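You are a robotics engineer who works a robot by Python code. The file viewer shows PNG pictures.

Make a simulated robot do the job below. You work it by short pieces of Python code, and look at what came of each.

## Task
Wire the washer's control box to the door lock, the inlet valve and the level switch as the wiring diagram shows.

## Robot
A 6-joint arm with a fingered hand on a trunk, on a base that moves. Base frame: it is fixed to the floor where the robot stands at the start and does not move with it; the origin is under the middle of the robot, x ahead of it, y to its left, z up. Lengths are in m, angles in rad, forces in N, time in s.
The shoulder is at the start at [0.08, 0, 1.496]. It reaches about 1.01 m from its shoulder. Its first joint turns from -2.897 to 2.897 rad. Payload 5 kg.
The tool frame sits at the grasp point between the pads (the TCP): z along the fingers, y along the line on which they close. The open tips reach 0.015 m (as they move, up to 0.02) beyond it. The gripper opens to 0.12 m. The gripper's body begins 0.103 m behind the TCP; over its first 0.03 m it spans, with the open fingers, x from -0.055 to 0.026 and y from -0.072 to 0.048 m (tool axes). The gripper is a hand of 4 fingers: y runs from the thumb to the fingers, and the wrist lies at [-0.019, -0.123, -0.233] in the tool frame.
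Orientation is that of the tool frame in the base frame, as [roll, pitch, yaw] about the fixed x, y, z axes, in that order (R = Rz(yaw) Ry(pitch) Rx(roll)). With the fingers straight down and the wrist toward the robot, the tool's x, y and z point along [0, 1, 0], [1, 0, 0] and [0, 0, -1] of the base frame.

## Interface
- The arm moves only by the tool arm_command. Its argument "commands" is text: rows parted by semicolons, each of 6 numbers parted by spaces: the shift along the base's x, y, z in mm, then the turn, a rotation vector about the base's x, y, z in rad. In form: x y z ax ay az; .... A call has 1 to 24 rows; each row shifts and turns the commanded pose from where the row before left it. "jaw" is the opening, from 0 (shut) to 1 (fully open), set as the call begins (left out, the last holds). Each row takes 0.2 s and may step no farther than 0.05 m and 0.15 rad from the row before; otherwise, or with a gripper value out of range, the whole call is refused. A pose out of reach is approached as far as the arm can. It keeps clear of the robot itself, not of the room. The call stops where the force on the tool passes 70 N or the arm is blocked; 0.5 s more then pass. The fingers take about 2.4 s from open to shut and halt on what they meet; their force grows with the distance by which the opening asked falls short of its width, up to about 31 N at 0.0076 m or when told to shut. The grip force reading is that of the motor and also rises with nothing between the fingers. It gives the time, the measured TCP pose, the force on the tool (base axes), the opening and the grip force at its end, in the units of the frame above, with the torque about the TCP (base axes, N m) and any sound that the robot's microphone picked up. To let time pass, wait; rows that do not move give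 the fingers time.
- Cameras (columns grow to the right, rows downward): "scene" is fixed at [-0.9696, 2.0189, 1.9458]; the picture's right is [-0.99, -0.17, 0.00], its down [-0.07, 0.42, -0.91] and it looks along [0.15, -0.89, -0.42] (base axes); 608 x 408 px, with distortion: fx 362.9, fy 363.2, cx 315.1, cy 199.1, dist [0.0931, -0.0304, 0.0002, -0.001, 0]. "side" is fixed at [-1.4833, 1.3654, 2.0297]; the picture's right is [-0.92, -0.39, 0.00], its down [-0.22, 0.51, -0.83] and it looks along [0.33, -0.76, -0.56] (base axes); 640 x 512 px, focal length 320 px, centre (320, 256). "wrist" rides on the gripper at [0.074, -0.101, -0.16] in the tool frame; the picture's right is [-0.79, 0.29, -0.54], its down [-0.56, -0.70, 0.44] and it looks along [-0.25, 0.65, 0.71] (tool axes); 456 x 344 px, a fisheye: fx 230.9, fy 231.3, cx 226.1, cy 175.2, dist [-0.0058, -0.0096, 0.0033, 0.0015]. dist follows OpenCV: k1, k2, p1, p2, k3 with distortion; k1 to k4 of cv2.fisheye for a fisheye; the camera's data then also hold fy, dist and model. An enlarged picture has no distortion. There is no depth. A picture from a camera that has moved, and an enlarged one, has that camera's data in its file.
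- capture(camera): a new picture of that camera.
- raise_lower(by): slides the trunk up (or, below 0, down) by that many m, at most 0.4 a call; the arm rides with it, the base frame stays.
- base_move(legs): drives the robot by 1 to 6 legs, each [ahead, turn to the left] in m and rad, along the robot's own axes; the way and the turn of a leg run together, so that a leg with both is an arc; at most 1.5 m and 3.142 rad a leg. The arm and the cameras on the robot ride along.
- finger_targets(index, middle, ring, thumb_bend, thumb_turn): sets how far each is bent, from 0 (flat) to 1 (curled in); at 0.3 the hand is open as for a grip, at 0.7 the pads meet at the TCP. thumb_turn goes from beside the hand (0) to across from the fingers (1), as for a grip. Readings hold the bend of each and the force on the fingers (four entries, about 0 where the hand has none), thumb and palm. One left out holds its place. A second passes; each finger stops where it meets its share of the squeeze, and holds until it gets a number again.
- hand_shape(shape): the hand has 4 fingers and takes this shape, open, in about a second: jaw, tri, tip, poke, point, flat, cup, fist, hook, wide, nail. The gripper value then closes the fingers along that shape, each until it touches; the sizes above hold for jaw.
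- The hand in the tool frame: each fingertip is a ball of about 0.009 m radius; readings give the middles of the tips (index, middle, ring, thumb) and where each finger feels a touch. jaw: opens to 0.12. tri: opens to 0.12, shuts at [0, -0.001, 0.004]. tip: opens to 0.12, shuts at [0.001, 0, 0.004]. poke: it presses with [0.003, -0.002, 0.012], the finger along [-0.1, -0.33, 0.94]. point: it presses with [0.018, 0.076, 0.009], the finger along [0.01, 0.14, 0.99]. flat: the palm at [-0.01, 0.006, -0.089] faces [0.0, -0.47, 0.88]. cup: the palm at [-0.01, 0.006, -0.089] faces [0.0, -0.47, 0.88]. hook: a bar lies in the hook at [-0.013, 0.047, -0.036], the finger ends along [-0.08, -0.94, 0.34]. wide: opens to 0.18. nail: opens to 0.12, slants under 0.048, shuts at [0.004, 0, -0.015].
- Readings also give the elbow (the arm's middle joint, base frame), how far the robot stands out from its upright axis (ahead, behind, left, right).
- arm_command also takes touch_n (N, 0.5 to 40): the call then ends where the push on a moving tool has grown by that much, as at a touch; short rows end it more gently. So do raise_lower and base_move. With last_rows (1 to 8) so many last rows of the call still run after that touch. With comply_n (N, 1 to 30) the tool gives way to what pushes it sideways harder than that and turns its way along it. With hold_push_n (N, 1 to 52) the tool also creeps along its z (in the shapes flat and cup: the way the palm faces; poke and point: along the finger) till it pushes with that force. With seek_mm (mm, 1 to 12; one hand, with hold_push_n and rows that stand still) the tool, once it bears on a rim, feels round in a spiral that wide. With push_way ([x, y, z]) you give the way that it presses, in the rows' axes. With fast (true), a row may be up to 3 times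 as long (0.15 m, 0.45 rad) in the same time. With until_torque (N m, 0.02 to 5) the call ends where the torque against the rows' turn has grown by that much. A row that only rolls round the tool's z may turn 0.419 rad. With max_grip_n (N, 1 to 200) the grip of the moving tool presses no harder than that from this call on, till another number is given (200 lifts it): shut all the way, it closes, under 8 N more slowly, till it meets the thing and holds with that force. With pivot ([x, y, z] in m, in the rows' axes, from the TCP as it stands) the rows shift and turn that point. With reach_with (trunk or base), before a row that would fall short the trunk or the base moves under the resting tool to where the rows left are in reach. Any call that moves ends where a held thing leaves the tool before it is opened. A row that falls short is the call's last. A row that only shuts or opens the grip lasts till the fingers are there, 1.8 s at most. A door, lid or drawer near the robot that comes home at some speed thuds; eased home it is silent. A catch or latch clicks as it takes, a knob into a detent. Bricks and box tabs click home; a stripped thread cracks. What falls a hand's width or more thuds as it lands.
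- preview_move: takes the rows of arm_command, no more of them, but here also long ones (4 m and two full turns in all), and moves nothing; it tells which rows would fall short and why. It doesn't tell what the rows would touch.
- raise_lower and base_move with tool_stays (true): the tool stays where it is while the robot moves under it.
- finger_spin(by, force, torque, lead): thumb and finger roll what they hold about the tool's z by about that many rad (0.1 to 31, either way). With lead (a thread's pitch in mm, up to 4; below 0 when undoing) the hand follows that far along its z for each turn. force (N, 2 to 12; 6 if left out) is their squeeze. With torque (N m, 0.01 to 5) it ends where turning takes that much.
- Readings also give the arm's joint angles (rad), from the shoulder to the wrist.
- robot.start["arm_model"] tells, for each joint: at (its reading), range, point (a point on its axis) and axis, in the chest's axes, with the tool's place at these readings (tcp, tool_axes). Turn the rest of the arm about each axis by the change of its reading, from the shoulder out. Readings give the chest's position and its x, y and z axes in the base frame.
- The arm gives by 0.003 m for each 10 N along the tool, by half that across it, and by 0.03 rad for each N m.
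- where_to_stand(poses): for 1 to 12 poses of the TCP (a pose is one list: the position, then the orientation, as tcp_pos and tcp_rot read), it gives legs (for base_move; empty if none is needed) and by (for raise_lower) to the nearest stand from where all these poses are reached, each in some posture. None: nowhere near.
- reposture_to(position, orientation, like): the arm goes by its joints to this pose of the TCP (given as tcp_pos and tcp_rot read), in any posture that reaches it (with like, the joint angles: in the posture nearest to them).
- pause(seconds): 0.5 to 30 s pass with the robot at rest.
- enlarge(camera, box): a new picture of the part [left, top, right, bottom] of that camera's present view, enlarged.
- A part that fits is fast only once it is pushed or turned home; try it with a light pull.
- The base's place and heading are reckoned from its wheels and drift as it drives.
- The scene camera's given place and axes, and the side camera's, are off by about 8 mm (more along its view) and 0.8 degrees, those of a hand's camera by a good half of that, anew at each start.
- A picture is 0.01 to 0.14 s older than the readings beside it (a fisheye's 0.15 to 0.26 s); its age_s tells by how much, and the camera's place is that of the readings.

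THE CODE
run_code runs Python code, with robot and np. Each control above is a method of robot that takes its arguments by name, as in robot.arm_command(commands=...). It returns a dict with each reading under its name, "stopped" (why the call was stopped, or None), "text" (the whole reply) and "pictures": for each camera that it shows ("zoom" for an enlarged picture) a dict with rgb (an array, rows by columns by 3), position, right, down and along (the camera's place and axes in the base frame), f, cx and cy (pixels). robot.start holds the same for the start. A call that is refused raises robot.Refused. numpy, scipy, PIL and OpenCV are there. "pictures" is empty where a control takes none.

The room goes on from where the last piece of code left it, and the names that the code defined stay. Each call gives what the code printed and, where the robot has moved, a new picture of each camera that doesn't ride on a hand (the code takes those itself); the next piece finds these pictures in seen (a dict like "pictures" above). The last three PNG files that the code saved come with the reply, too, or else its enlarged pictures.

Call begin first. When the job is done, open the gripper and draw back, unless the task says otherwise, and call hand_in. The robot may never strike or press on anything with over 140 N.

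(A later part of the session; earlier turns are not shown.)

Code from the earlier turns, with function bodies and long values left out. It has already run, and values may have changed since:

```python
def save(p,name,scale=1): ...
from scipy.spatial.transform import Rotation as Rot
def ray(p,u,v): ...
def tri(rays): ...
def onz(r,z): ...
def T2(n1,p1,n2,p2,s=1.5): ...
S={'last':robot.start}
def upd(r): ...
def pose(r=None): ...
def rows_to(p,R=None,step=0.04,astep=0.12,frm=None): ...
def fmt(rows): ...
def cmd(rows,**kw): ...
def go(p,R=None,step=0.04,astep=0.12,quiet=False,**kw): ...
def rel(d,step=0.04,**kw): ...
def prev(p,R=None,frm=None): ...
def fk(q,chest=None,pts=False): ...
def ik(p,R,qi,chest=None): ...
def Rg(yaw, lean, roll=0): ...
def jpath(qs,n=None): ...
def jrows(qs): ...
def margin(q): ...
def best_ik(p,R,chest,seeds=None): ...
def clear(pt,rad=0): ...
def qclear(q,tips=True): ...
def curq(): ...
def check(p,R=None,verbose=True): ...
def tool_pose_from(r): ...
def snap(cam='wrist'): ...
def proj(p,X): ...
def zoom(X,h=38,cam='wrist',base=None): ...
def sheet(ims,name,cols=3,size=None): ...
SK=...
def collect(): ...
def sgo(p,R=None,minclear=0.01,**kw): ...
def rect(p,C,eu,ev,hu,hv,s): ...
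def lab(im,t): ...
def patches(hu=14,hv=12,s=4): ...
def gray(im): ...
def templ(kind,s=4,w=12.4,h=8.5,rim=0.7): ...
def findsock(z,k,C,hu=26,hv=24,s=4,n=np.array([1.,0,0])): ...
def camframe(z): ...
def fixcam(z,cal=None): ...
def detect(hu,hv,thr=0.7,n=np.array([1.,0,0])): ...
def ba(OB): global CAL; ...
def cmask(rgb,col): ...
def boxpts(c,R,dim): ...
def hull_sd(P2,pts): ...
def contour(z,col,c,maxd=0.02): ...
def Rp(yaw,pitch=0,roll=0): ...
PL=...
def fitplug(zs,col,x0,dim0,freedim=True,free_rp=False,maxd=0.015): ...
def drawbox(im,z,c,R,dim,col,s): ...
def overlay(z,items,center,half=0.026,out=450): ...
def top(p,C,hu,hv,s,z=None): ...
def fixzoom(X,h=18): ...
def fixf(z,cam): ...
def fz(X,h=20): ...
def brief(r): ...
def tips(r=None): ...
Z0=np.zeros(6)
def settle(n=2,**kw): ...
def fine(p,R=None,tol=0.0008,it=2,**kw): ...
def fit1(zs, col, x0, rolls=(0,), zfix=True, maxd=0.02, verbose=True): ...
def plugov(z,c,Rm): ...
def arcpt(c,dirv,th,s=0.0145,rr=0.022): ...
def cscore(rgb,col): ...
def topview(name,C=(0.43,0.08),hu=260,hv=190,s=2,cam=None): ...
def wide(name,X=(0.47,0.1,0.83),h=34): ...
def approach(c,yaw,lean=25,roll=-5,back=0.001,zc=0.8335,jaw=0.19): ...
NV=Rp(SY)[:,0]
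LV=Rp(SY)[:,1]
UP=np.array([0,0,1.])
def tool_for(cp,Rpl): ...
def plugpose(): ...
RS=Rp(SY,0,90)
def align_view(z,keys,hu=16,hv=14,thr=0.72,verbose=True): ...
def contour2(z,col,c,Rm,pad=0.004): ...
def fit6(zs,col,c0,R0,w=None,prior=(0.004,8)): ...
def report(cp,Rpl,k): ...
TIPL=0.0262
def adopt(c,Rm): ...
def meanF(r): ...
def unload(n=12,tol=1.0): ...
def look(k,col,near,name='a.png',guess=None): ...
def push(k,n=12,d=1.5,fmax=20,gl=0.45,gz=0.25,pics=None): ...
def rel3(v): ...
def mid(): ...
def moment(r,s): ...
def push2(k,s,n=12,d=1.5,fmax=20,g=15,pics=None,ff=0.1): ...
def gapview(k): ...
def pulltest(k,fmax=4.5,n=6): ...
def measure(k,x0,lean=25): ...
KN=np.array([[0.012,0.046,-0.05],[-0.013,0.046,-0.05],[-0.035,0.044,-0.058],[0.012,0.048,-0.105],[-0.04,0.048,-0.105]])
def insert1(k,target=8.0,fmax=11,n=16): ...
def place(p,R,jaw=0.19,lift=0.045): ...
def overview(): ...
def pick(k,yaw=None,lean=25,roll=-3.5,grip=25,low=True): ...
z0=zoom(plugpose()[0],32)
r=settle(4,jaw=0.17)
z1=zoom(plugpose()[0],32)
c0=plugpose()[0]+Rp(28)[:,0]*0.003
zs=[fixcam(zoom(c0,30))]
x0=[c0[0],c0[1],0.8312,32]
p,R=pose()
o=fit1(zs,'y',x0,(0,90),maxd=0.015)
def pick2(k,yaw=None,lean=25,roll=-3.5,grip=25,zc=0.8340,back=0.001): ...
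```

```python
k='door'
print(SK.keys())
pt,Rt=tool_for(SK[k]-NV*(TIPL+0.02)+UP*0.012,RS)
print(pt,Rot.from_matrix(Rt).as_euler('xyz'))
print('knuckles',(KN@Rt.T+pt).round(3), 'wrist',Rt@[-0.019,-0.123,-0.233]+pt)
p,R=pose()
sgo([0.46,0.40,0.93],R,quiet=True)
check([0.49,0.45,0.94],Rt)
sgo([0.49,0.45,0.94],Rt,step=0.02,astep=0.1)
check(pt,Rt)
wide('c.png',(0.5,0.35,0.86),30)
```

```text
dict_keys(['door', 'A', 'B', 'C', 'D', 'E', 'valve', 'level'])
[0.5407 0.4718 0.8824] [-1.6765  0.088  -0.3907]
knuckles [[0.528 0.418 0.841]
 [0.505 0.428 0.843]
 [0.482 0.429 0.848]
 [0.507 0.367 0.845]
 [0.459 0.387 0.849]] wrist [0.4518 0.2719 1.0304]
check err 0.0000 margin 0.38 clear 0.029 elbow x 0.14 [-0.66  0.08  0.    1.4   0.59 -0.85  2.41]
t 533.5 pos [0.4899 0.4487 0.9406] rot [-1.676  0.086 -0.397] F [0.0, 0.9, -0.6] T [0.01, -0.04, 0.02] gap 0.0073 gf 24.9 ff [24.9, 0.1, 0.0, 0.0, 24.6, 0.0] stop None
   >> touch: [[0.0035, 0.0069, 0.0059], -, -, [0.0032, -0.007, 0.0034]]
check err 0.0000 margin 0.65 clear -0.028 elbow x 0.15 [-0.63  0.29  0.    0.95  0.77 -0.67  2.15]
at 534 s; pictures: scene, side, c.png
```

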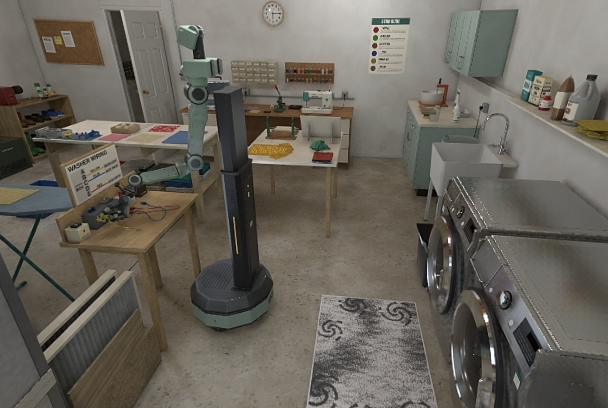

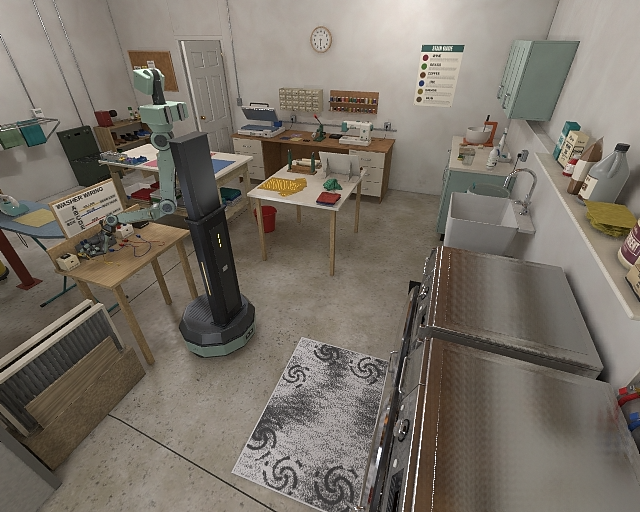

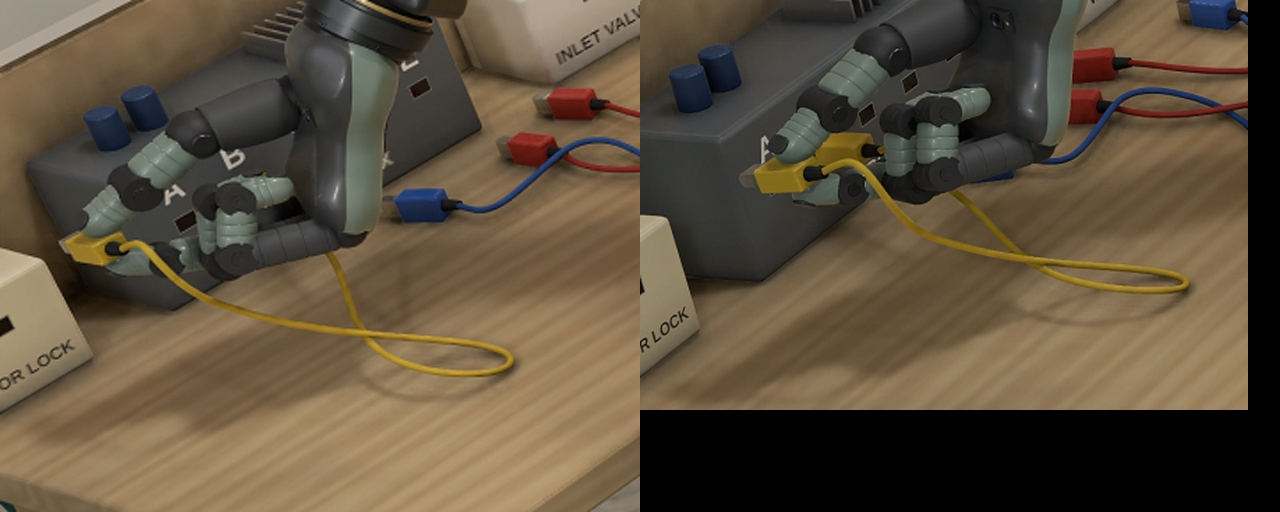

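```python
go(pt+UP*0.02-NV*0.008,Rt,step=0.015,quiet=True)
r=go(pt,Rt,step=0.005,touch_n=4); r=settle(3); brief(r)
c,Rm=look('door','y',['door'])
```

```text
t 536.4 pos [0.5404 0.4723 0.8825] rot [-1.681  0.093 -0.392] F [0.1, 0.0, 0.3] T [0.03, -0.02, -0.02] gap 0.007 gf 25.0 ff [24.7, 0.1, 0.0, 0.0, 24.6, 0.1] stop None
   >> touch: [[0.0015, 0.0068, 0.0053], -, -, [0.0007, -0.0065, 0.0043]]
t 537.3 pos [0.5401 0.4723 0.8826] rot [-1.682  0.093 -0.39 ] F [0.2, -0.1, -0.3] T [-0.01, -0.01, -0.03] gap 0.007 gf 24.9 ff [24.8, 0.0, 0.0, 0.1, 24.7, 0.0] stop None
   >> mean force: [0.12, -0.1, -0.3] | touch: [[0.0013, 0.007, 0.0051], -, -, [0.0003, -0.007, 0.0037]]
  view [('door', 0.98, [0.1, -1.5, -2.2])]
  view [('door', 0.88, [-0.2, -0.2, -0.2])]
  view [('door', 0.99, [-0.1, -0.4, 0.4])]
fit delta [-0.   0.6 -0.2 -3.8 -0.9 -0.2  0.1] med 0.12
nominal: tip vs socket (along,left,up) mm [-20.6   0.5  12. ] rot err (roll,pitch-down,yaw-left) deg [-0.2  0.4  0.1]
seen:    tip vs socket (along,left,up) mm [-20.5   1.   12.1] rot err (roll,pitch-down,yaw-left) deg [-4.  -0.3 -0.1]
at 537 s; pictures: scene, side, a.png
```

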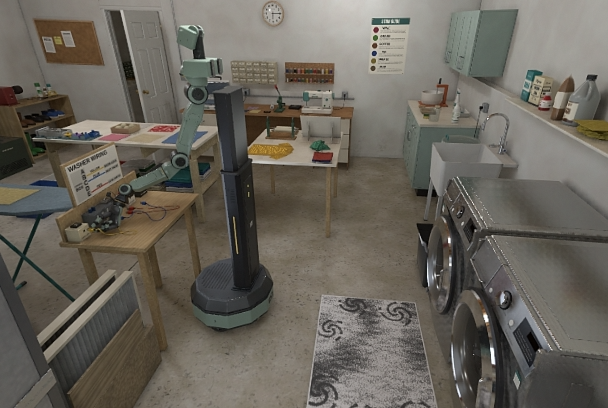

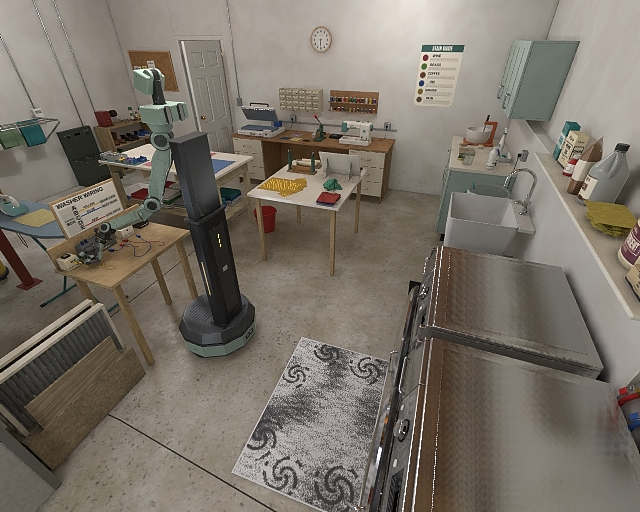

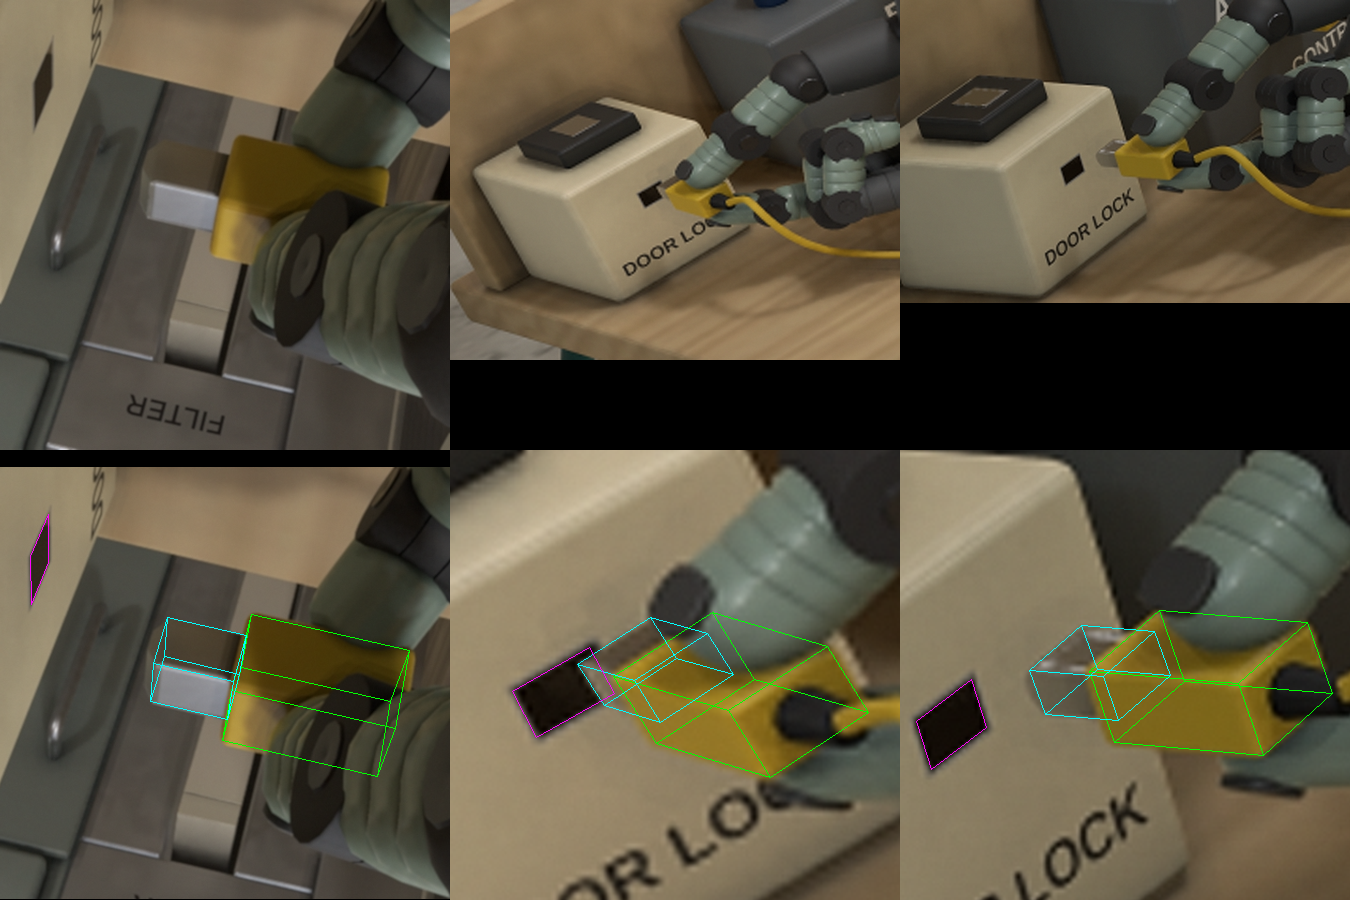

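```python
adopt(c,Rm)
pt,Rt=tool_for(SK[k]-NV*(TIPL+0.007),RS)
print('knuckles',(KN@Rt.T+pt).round(3))
r=go(pt+UP*0.008-NV*0.004,Rt,step=0.004,astep=0.03,touch_n=3)
r=go(pt,Rt,step=0.002,touch_n=3); r=settle(3); brief(r)
c,Rm=look('door','y',['door'])
wide('c.png',(0.53,0.42,0.85),18)
```

```text
knuckles [[0.54  0.421 0.825]
 [0.517 0.43  0.829]
 [0.494 0.431 0.834]
 [0.52  0.37  0.826]
 [0.472 0.389 0.833]]
t 538.3 pos [0.5509 0.4714 0.877 ] rot [-1.624  0.128 -0.379] F [0.4, -0.6, -1.1] T [-0.02, 0.01, 0.0] gap 0.0067 gf 25.4 ff [23.6, 0.0, 0.0, 0.0, 23.6, 0.1] stop None
   >> touch: [[0.0021, 0.0068, 0.0054], -, -, [0.0018, -0.0073, 0.004]]
t 539.6 pos [0.5524 0.4721 0.8713] rot [-1.615  0.126 -0.384] F [0.0, 0.1, -0.6] T [0.01, -0.02, 0.02] gap 0.0067 gf 24.9 ff [23.7, 0.1, 0.0, 0.0, 23.6, 0.0] stop None
   >> touch: [[0.0016, 0.0069, 0.0048], -, -, [0.0019, -0.007, 0.0041]]
t 540.3 pos [0.5524 0.4722 0.8715] rot [-1.615  0.124 -0.384] F [0.4, -0.2, 0.2] T [0.01, -0.01, 0.0] gap 0.0067 gf 25.0 ff [23.8, 0.1, 0.1, 0.0, 23.6, 0.0] stop None
   >> mean force: [0.02, 0.02, -0.37] | touch: [[0.0022, 0.0077, 0.0044], -, -, [0.0025, -0.0062, 0.0046]]
  view []
  view [('door', 0.83, [-0.1, -0.5, 0.2])]
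  view [('door', 0.94, [-0.0, -0.4, 0.5])]
fit delta [ 0.8 -0.1 -0.9  0.8  1.6  1.1  0.1] med 0.14
nominal: tip vs socket (along,left,up) mm [-8.2  0.2  1.6] rot err (roll,pitch-down,yaw-left) deg [ 0.2 -0.3 -0.2]
seen:    tip vs socket (along,left,up) mm [-7.4  0.6  0.1] rot err (roll,pitch-down,yaw-left) deg [1.  1.2 0.9]
at 540 s; pictures: scene, side, a.png, c.png
```

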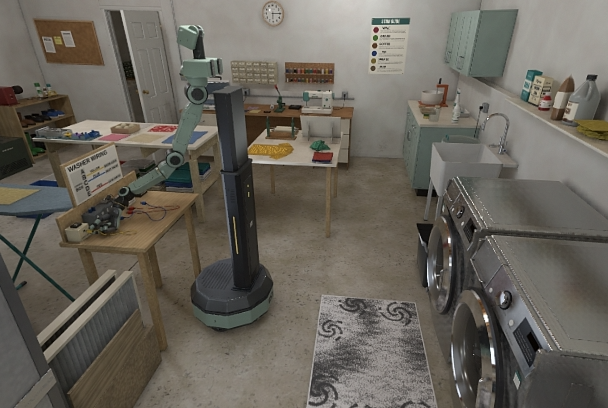

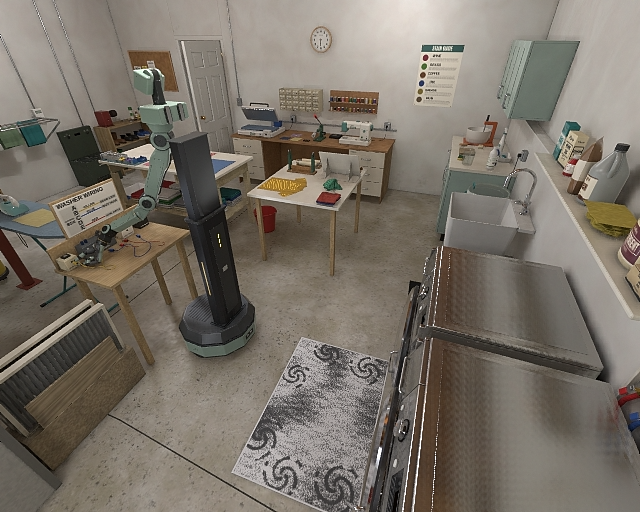

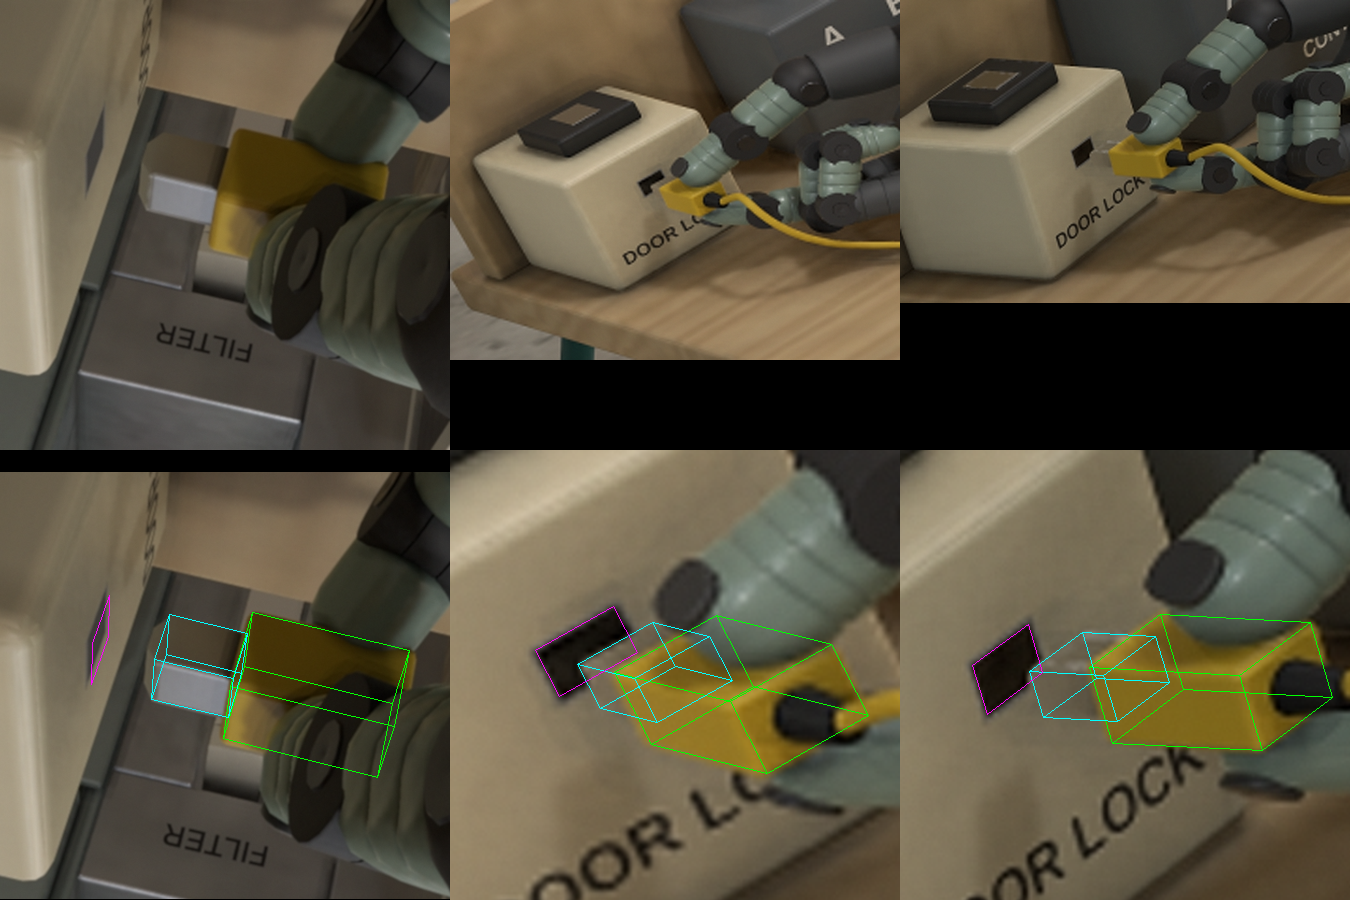

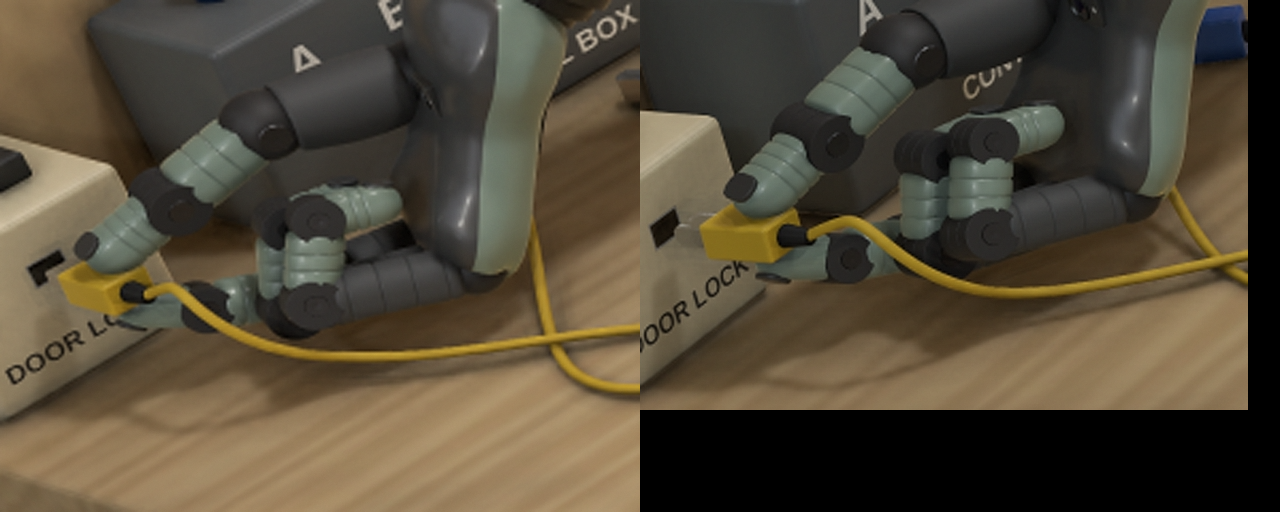

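```python
cn,Rn=plugpose()
Rav=Rot.from_matrix([Rm,Rn]).mean(weights=[0.6,0.4]).as_matrix()
adopt(c*0.7+cn*0.3,Rav); report(*plugpose(),k)
def insert2(k,target=9.0,fmax=12,n=20,pics=None,gl=0.25,gz=0.05):
    F=np.zeros(3); cp,Rpl=plugpose(); dep=(cp+Rpl[:,0]*TIPL-SK[k])@NV*1000; cl=0;cz=0
    for i in range(n):
        d=2.0 if dep<-2 else 1.25
        dl=np.clip(cl+np.clip(gl*(F@LV),-0.6,0.6),-1.5,1.5)-cl; dz=np.clip(cz+np.clip(gz*F[2],-0.3,0.3),-0.8,0.8)-cz
        cl+=dl;cz+=dz
        r=cmd([np.r_[NV*d+LV*dl+UP*dz,0,0,0],Z0,Z0,Z0]); F=meanF(r); cp,Rpl=plugpose(); tip=cp+Rpl[:,0]*TIPL-SK[k]; dep=tip@NV*1000
        ex=[l for l in r['text'].split('\n') if 'heard' in l]
        print(i,'tip',rel3(tip),'F',np.array([F@NV,F@LV,F[2]]).round(1),r['ft_torque'],r['finger forces'][0],r['finger forces'][4],ex,r['stopped'] or '')
        if pics is not None and dep>0: pics.append(lab(gapview(k)['rgb'].copy(),'%d %.1f N'%(i,-F@NV)))
        if dep>=target or -F@NV>fmax or (dep<2.5 and -F@NV>6) or r['stopped'] or ex: break
    return r
cp,Rpl=plugpose(); tip=cp+Rpl[:,0]*TIPL-SK[k]
r=cmd([np.r_[-LV*(tip@LV)*1000-UP*tip[2]*1000+NV*1,0,0,0],Z0,Z0]); report(*plugpose(),k)
pics=[]
r=insert2(k,9.5,12,pics=pics)
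sheet(pics[-6:]+fz(SK[k]-NV*0.016,9),'a.png',4,400)
```

```text
tip vs socket (along,left,up) mm [-7.7  0.4  0.6] rot err (roll,pitch-down,yaw-left) deg [0.7 0.6 0.4]
tip vs socket (along,left,up) mm [-5.6 -0.9  0.2] rot err (roll,pitch-down,yaw-left) deg [0.7 0.8 0.5]
0 tip [-3.8 -0.1  1.2] F [ 0.5  0.3 -0.3] [0.05, 0.0, 0.01] 23.7 23.5 [] 
1 tip [-2.3 -0.3 -0.7] F [ 0.4 -0.1 -0.3] [0.02, 0.01, 0.01] 23.6 23.5 [] 
2 tip [ 0.7  0.  -1.4] F [-0.   0.1 -0. ] [0.0, -0.02, -0.04] 23.7 23.6 [] 
3 tip [ 0.9 -0.8 -0.3] F [ 0.1 -0.1  0.2] [0.01, -0.01, -0.03] 23.7 23.5 [] 
4 tip [ 2.2 -0.8  0.4] F [ 0.1 -0.3 -0.1] [0.0, -0.02, 0.02] 24.0 23.8 [] 
5 tip [ 3.  -0.2 -1.1] F [-1.  -0.6  0.2] [0.0, 0.01, 0.02] 23.9 24.4 [] 
6 tip [ 3.6 -1.1  0.5] F [-2.3 -0.2  0.2] [-0.04, -0.03, 0.01] 24.0 24.3 [] 
7 tip [ 4.8 -1.6  0.6] F [-3.6 -0.5 -0. ] [-0.01, -0.01, 0.08] 24.0 24.3 [] 
8 tip [ 5.  -1.7  0.9] F [-3.9 -0.8 -0.4] [-0.01, -0.01, 0.03] 24.5 23.9 [] 
9 tip [ 6.7 -1.  -0.7] F [-3.2 -0.7 -0.1] [-0.02, 0.0, 0.0] 24.2 24.2 [] 
10 tip [ 7.9 -1.6 -1.3] F [-4.  -0.4 -0.2] [0.01, -0.02, 0.02] 24.1 24.2 [] 
11 tip [ 8.4 -1.6 -1.2] F [-5.5 -1.   0.1] [0.01, 0.0, 0.02] 24.3 24.1 [] 
12 tip [ 8.8 -2.8 -0.8] F [-5.6 -0.4 -0.2] [0.02, -0.01, 0.03] 24.3 23.9 [] 
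13 tip [ 8.4 -1.6 -1.5] F [-7.3 -1.6  0.2] [0.0, -0.02, 0.03] 24.1 24.4 [] 
14 tip [10.6 -3.  -1.3] F [-8.8 -0.4  0.6] [0.0, -0.02, 0.09] 23.4 24.4 []
at 555 s; pictures: scene, side, a.png
```

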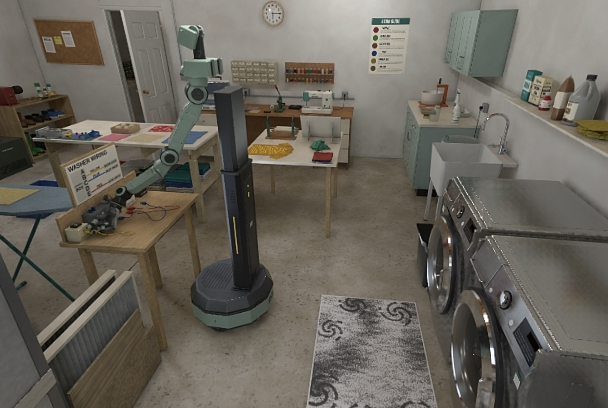

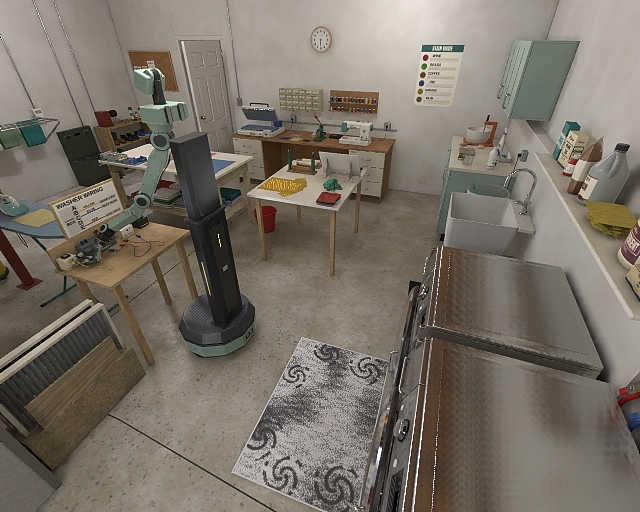

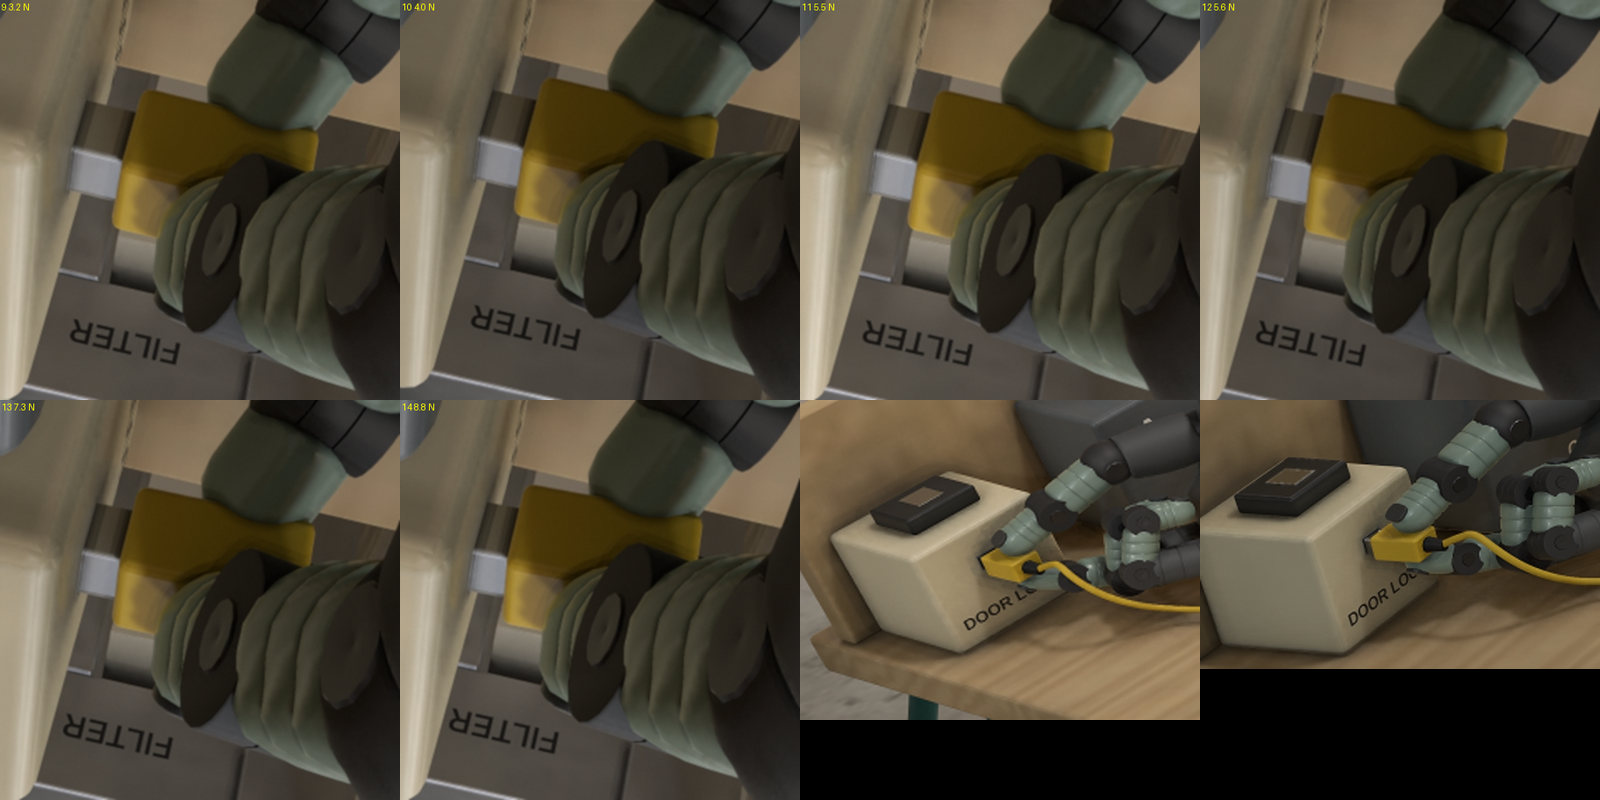

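```python
def push3(k,fmax=15,n=10,d=1.25,pics=None,dl=0.0,dz=0.0):
    for i in range(n):
        r=cmd([np.r_[NV*d+LV*dl+UP*dz,0,0,0],Z0,Z0,Z0]); F=meanF(r); cp,Rpl=plugpose(); tip=cp+Rpl[:,0]*TIPL-SK[k]
        ex=[l for l in r['text'].split('\n') if 'heard' in l]; ft=np.array(r['fingertips'])
        print(i,'tip',rel3(tip),'F',np.array([F@NV,F@LV,F[2]]).round(1),r['ft_torque'],r['finger forces'][0],r['finger forces'][4],'dx %.1f'%((ft[0,0]-ft[3,0])*1000),ex,r['stopped'] or '')
        if pics is not None: pics.append(lab(gapview(k)['rgb'].copy(),'%d: %.1f N'%(i,-F@NV)))
        if -F@NV>fmax or r['stopped'] or ex: break
    return r
pics=[]
r=push3(k,14.5,10,pics=pics,dl=0.2)
sheet(pics[-6:]+fz(SK[k]-NV*0.016,9),'a.png',4,400)
```

```text
0 tip [10.9 -2.9 -1.3] F [-9.7 -1.   1.3] [0.02, -0.01, 0.08] 23.1 24.6 dx 1.8 [] 
1 tip [11.2 -3.9 -1.6] F [-12.8  -1.5   1.6] [-0.02, 0.01, 0.09] 23.3 25.4 dx 1.8 [] 
2 tip [11.5 -3.3 -1.4] F [-14.   -2.6   1.3] [-0.03, 0.02, 0.11] 24.0 25.8 dx 1.8 [] 
3 tip [11.6 -3.3 -1.3] F [-13.5  -2.5   1. ] [0.01, -0.05, 0.04] 24.2 26.3 dx 2.4 [] 
4 tip [15.5 -1.7 -1.5] F [-11.2  -1.6   2.5] [0.03, -0.02, 0.05] 24.0 26.4 dx 1.4 ['heard: snap']
at 559 s; pictures: scene, side, a.png
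```

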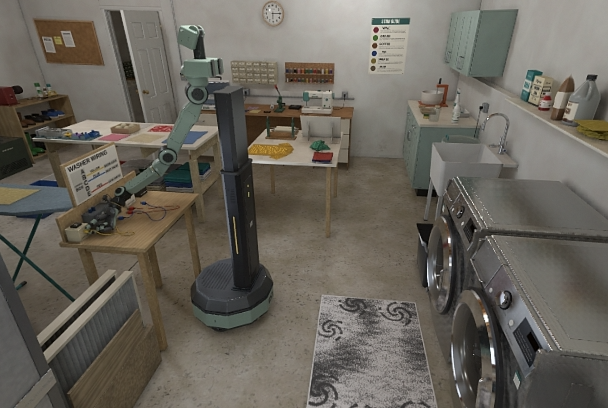

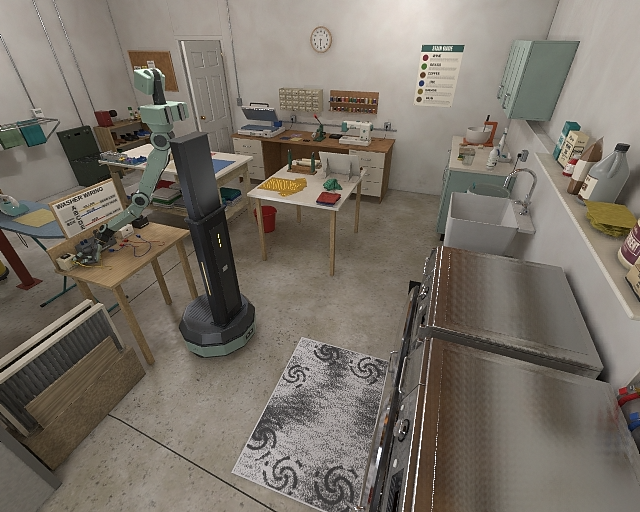

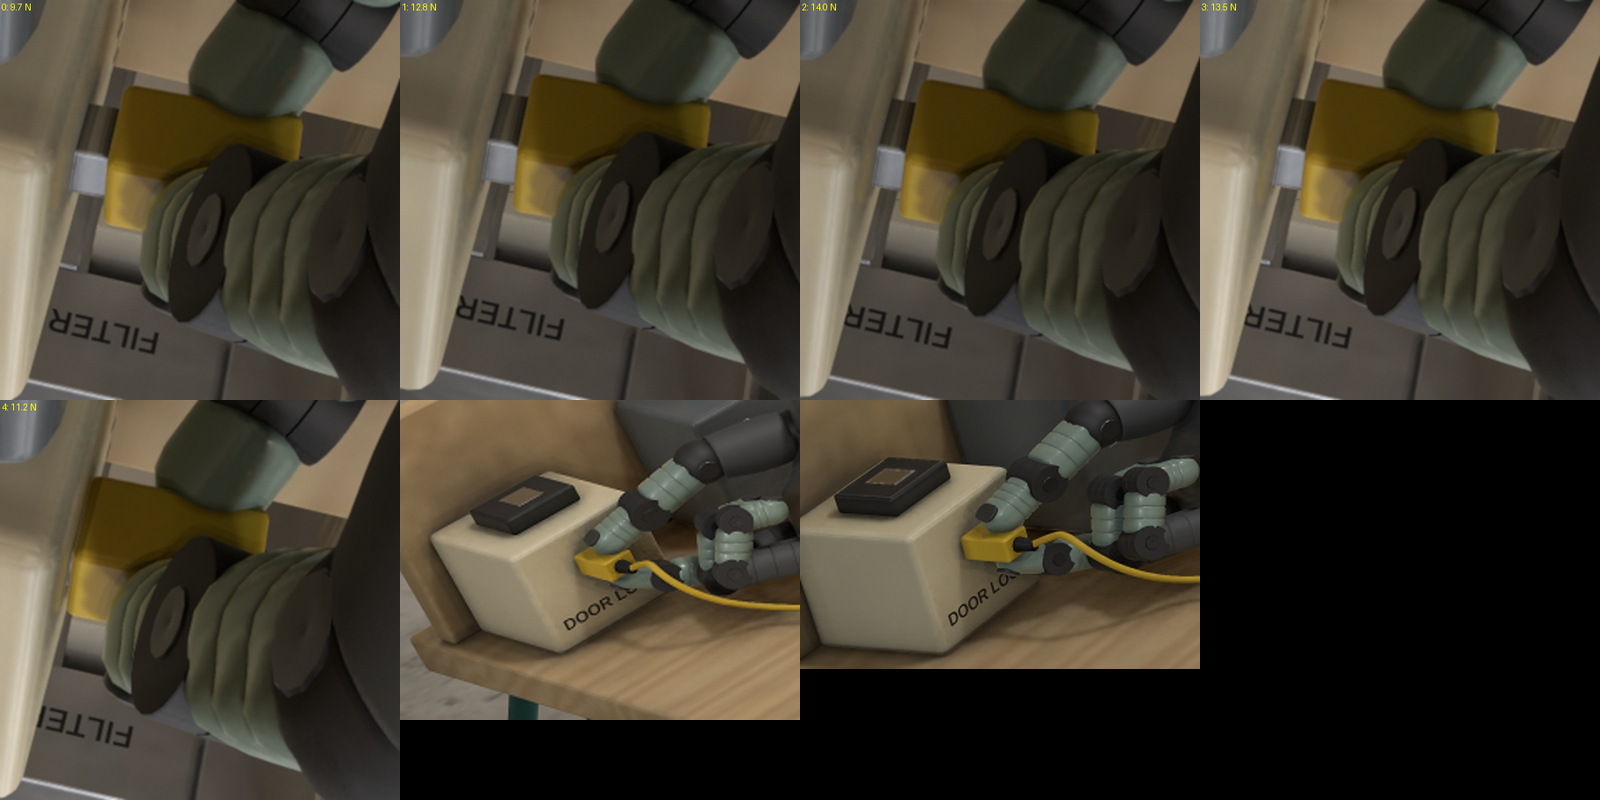

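```python
unload()
z=pulltest(k)
r=settle(4,jaw=0.17); brief(r)
z2=gapview(k)
rel(-LV*0.022+UP*0.003-NV*0.002,step=0.005,touch_n=3)
rel(-LV*0.012+UP*0.02-NV*0.008,step=0.006,touch_n=3)
rel(UP*0.05-NV*0.01,step=0.012)
sheet([z,z2]+fz(SK[k]-NV*0.016,9),'a.png',4,400)
wide('c.png',(0.5,0.35,0.86),30)
```

```text
unload [-7.4 -0.4 -0.4] [0.01, 0.02, 0.06] [0.5741 0.4709 0.8717]
 unload [-2.5  1.2 -1.4] [-0.04, -0.05, 0.03] [0.5743 0.4722 0.8708]
 unload [-1.5  0.4 -0.5] [0.0, -0.04, 0.0] [0.5741 0.4724 0.8708]
 unload [-0.6 -0.1 -1.9] [0.01, -0.04, 0.02] [0.574  0.4724 0.871 ]
 unload [-0.3 -0.2 -0.6] [0.01, -0.02, 0.02] [0.5739 0.4724 0.871 ]
 pull [-1.7 -1.2  0.6] [ 2.9  0.5 -1.2] []
 pull [-1.7 -1.   0.4] [ 4.  -0.1  0.3] []
 pull [-1.5 -1.2  0.4] [ 6.2 -0.4  0.1] []
 unload [ 3.1 -0.7  0.1] [-0.01, -0.05, -0.01] [0.5736 0.4719 0.8713]
 unload [ 0.9 -0.7  0.4] [0.0, -0.05, -0.04] [0.574  0.4718 0.8712]
t 569.5 pos [0.5738 0.4717 0.8708] rot [-1.616  0.126 -0.383] F [-0.6, 0.0, -0.3] T [0.01, 0.0, -0.02] gap 0.0204 gf 0.0 ff [0.0, 0.0, 0.0, 0.1, 0.1, 0.0] stop None
   >> mean force: [0.37, -0.28, 0.08]
t 570.9 pos [0.5722 0.4486 0.8742] rot [-1.615  0.126 -0.38 ] F [0.0, 0.2, -0.3] T [-0.03, 0.0, -0.05] gap 0.0204 gf 0.0 ff [0.0, 0.0, 0.0, 0.0, 0.1, 0.1] stop None
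t 572.4 pos [0.5647 0.4355 0.893 ] rot [-1.617  0.127 -0.383] F [-0.1, -0.1, 1.1] T [0.01, -0.04, 0.0] gap 0.0204 gf 0.1 ff [0.0, 0.1, 0.1, 0.0, 0.0, 0.1] stop None
t 573.8 pos [0.5545 0.4359 0.9429] rot [-1.617  0.125 -0.383] F [1.0, 0.9, 0.6] T [-0.03, 0.0, -0.02] gap 0.0204 gf 0.0 ff [0.1, 0.0, 0.0, 0.0, 0.0, 0.1] stop None
at 574 s; pictures: scene, side, a.png, c.png
```

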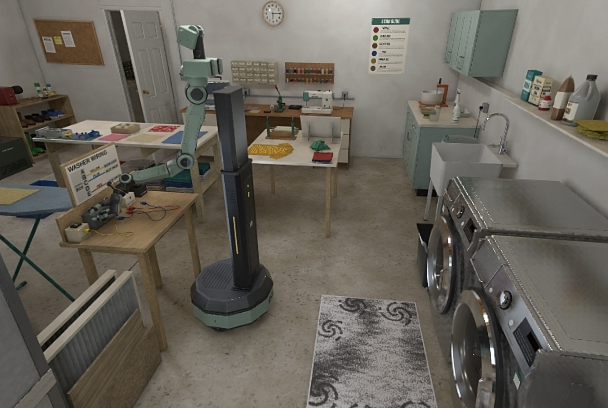

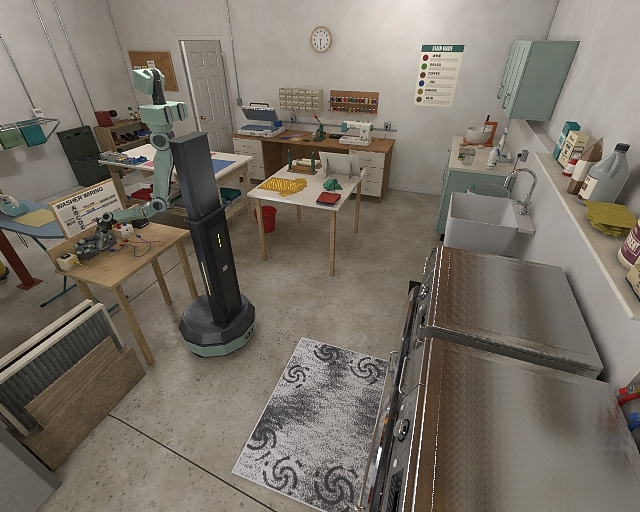

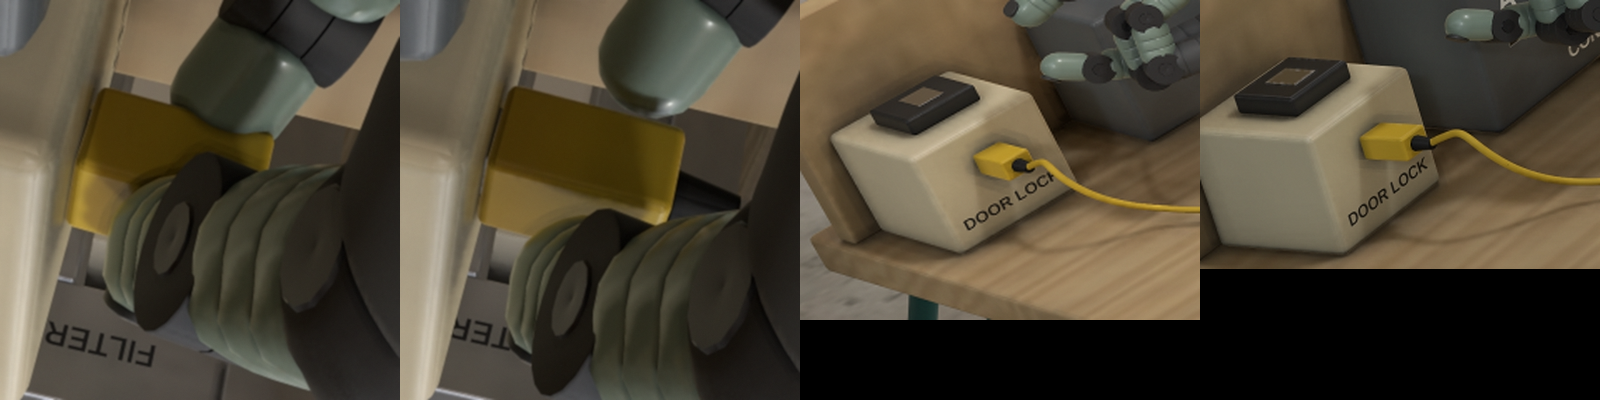

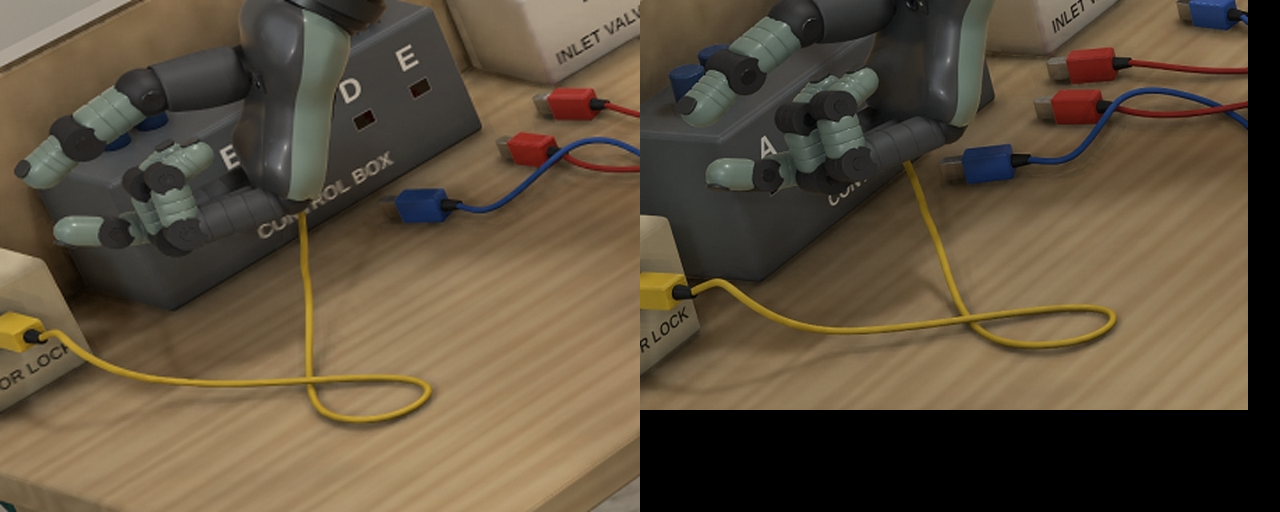

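```python
sgo([0.50,0.36,1.0],quiet=True,minclear=-0.03)
sgo([0.50,0.22,1.0],Rg(25,25,20),quiet=True)
sgo([0.52,0.05,1.0],Rg(100,0,0))
overview()
```

```text
t 580.8 pos [0.5228 0.0493 1.0001] rot [3.138 0.    1.748] F [-0.7, -0.1, -0.5] T [-0.03, 0.02, -0.01] gap 0.0203 gf 0.1 ff [0.1, 0.1, 0.1, 0.0, 0.1, 0.0] stop None
t 583.1 pos [0.5376 0.0713 1.052 ] rot [-3.135  0.094  2.791] F [0.2, -0.2, 0.0] T [0.03, 0.01, 0.01] gap 0.0203 gf 0.0 ff [0.0, 0.0, 0.0, 0.1, 0.1, 0.0] stop None
at 584 s; pictures: scene, side, c.png, a.png
```

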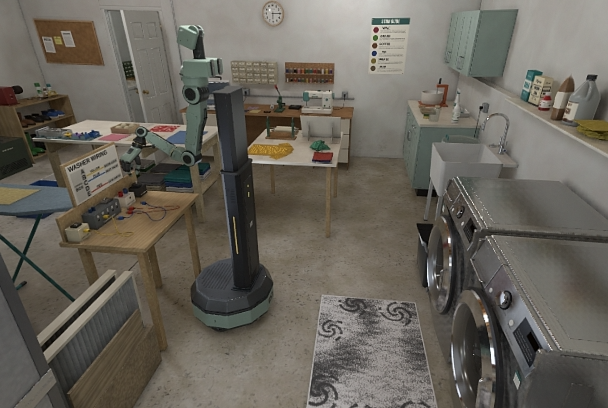

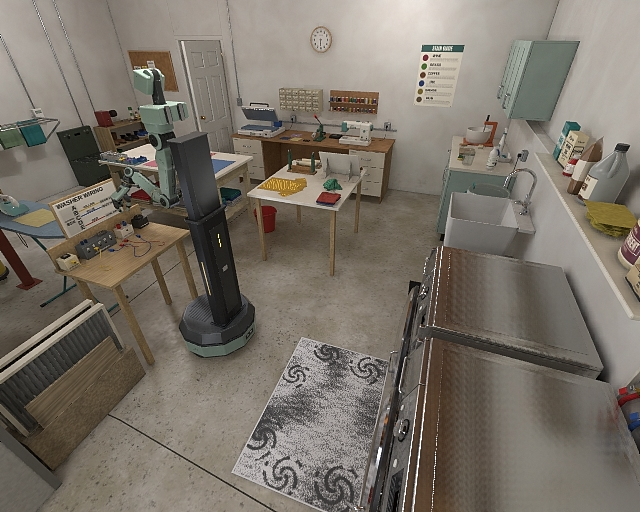

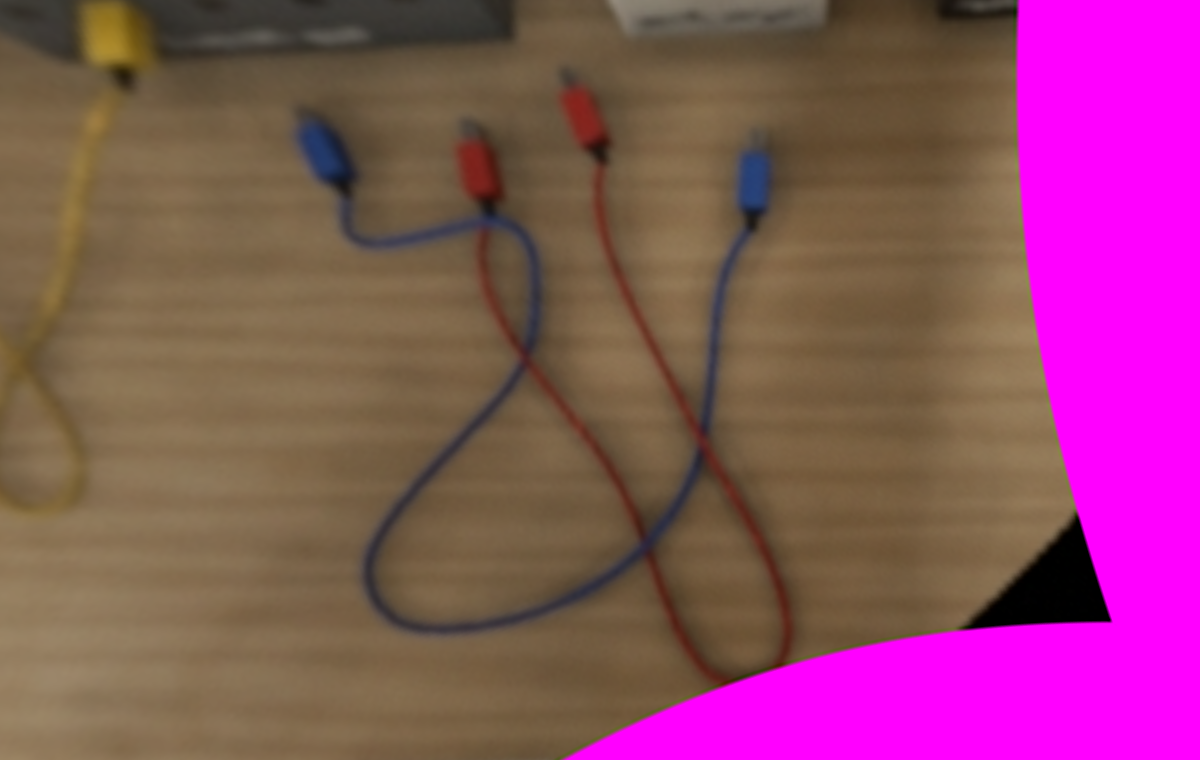

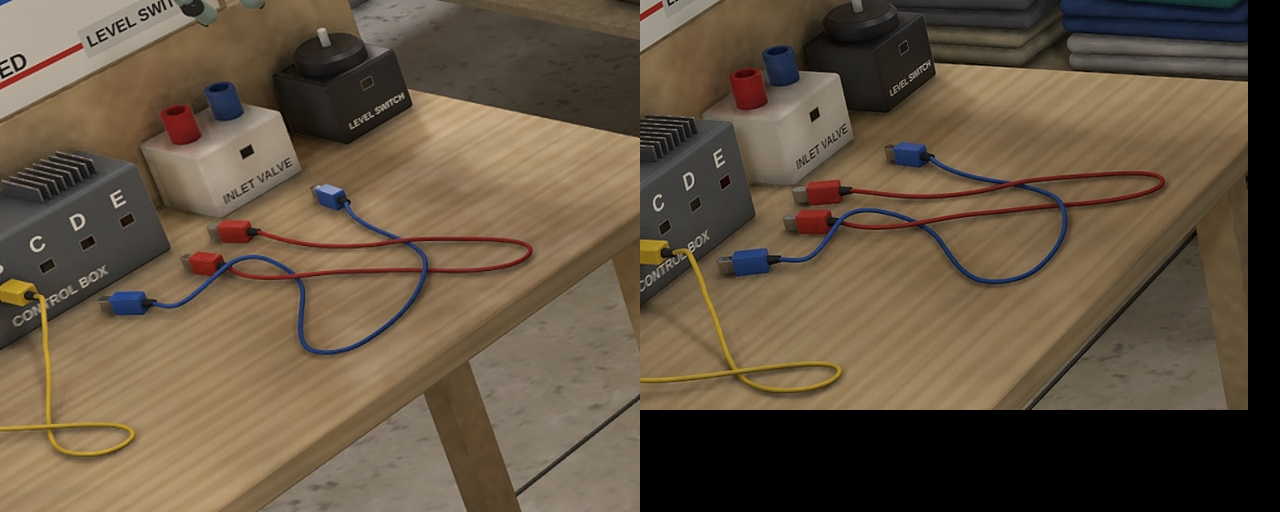

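```python
sgo([0.52,0.05,1.0],Rg(100,0,0),quiet=True)
sgo([0.52,0.08,0.95],Rg(22,25,-3.5),quiet=True)
o=measure('r2',[0.569,0.1275,0.8312,22])
```

```text
roll 0 cost 5.1 [ 0.5654  0.1246  0.8312 21.4516] med 0.38 1
 roll 0 cost 2.2 [ 0.5659  0.1256  0.8312 22.0586] med 0.18 1
 roll 0 cost 12.7 [ 0.5658  0.1252  0.8312 21.8809] med 0.41 2
 roll 90 cost 20.0 [ 0.5663  0.1248  0.8296 24.7593] med 0.6 2
at 592 s; pictures: scene, side, m.png
```

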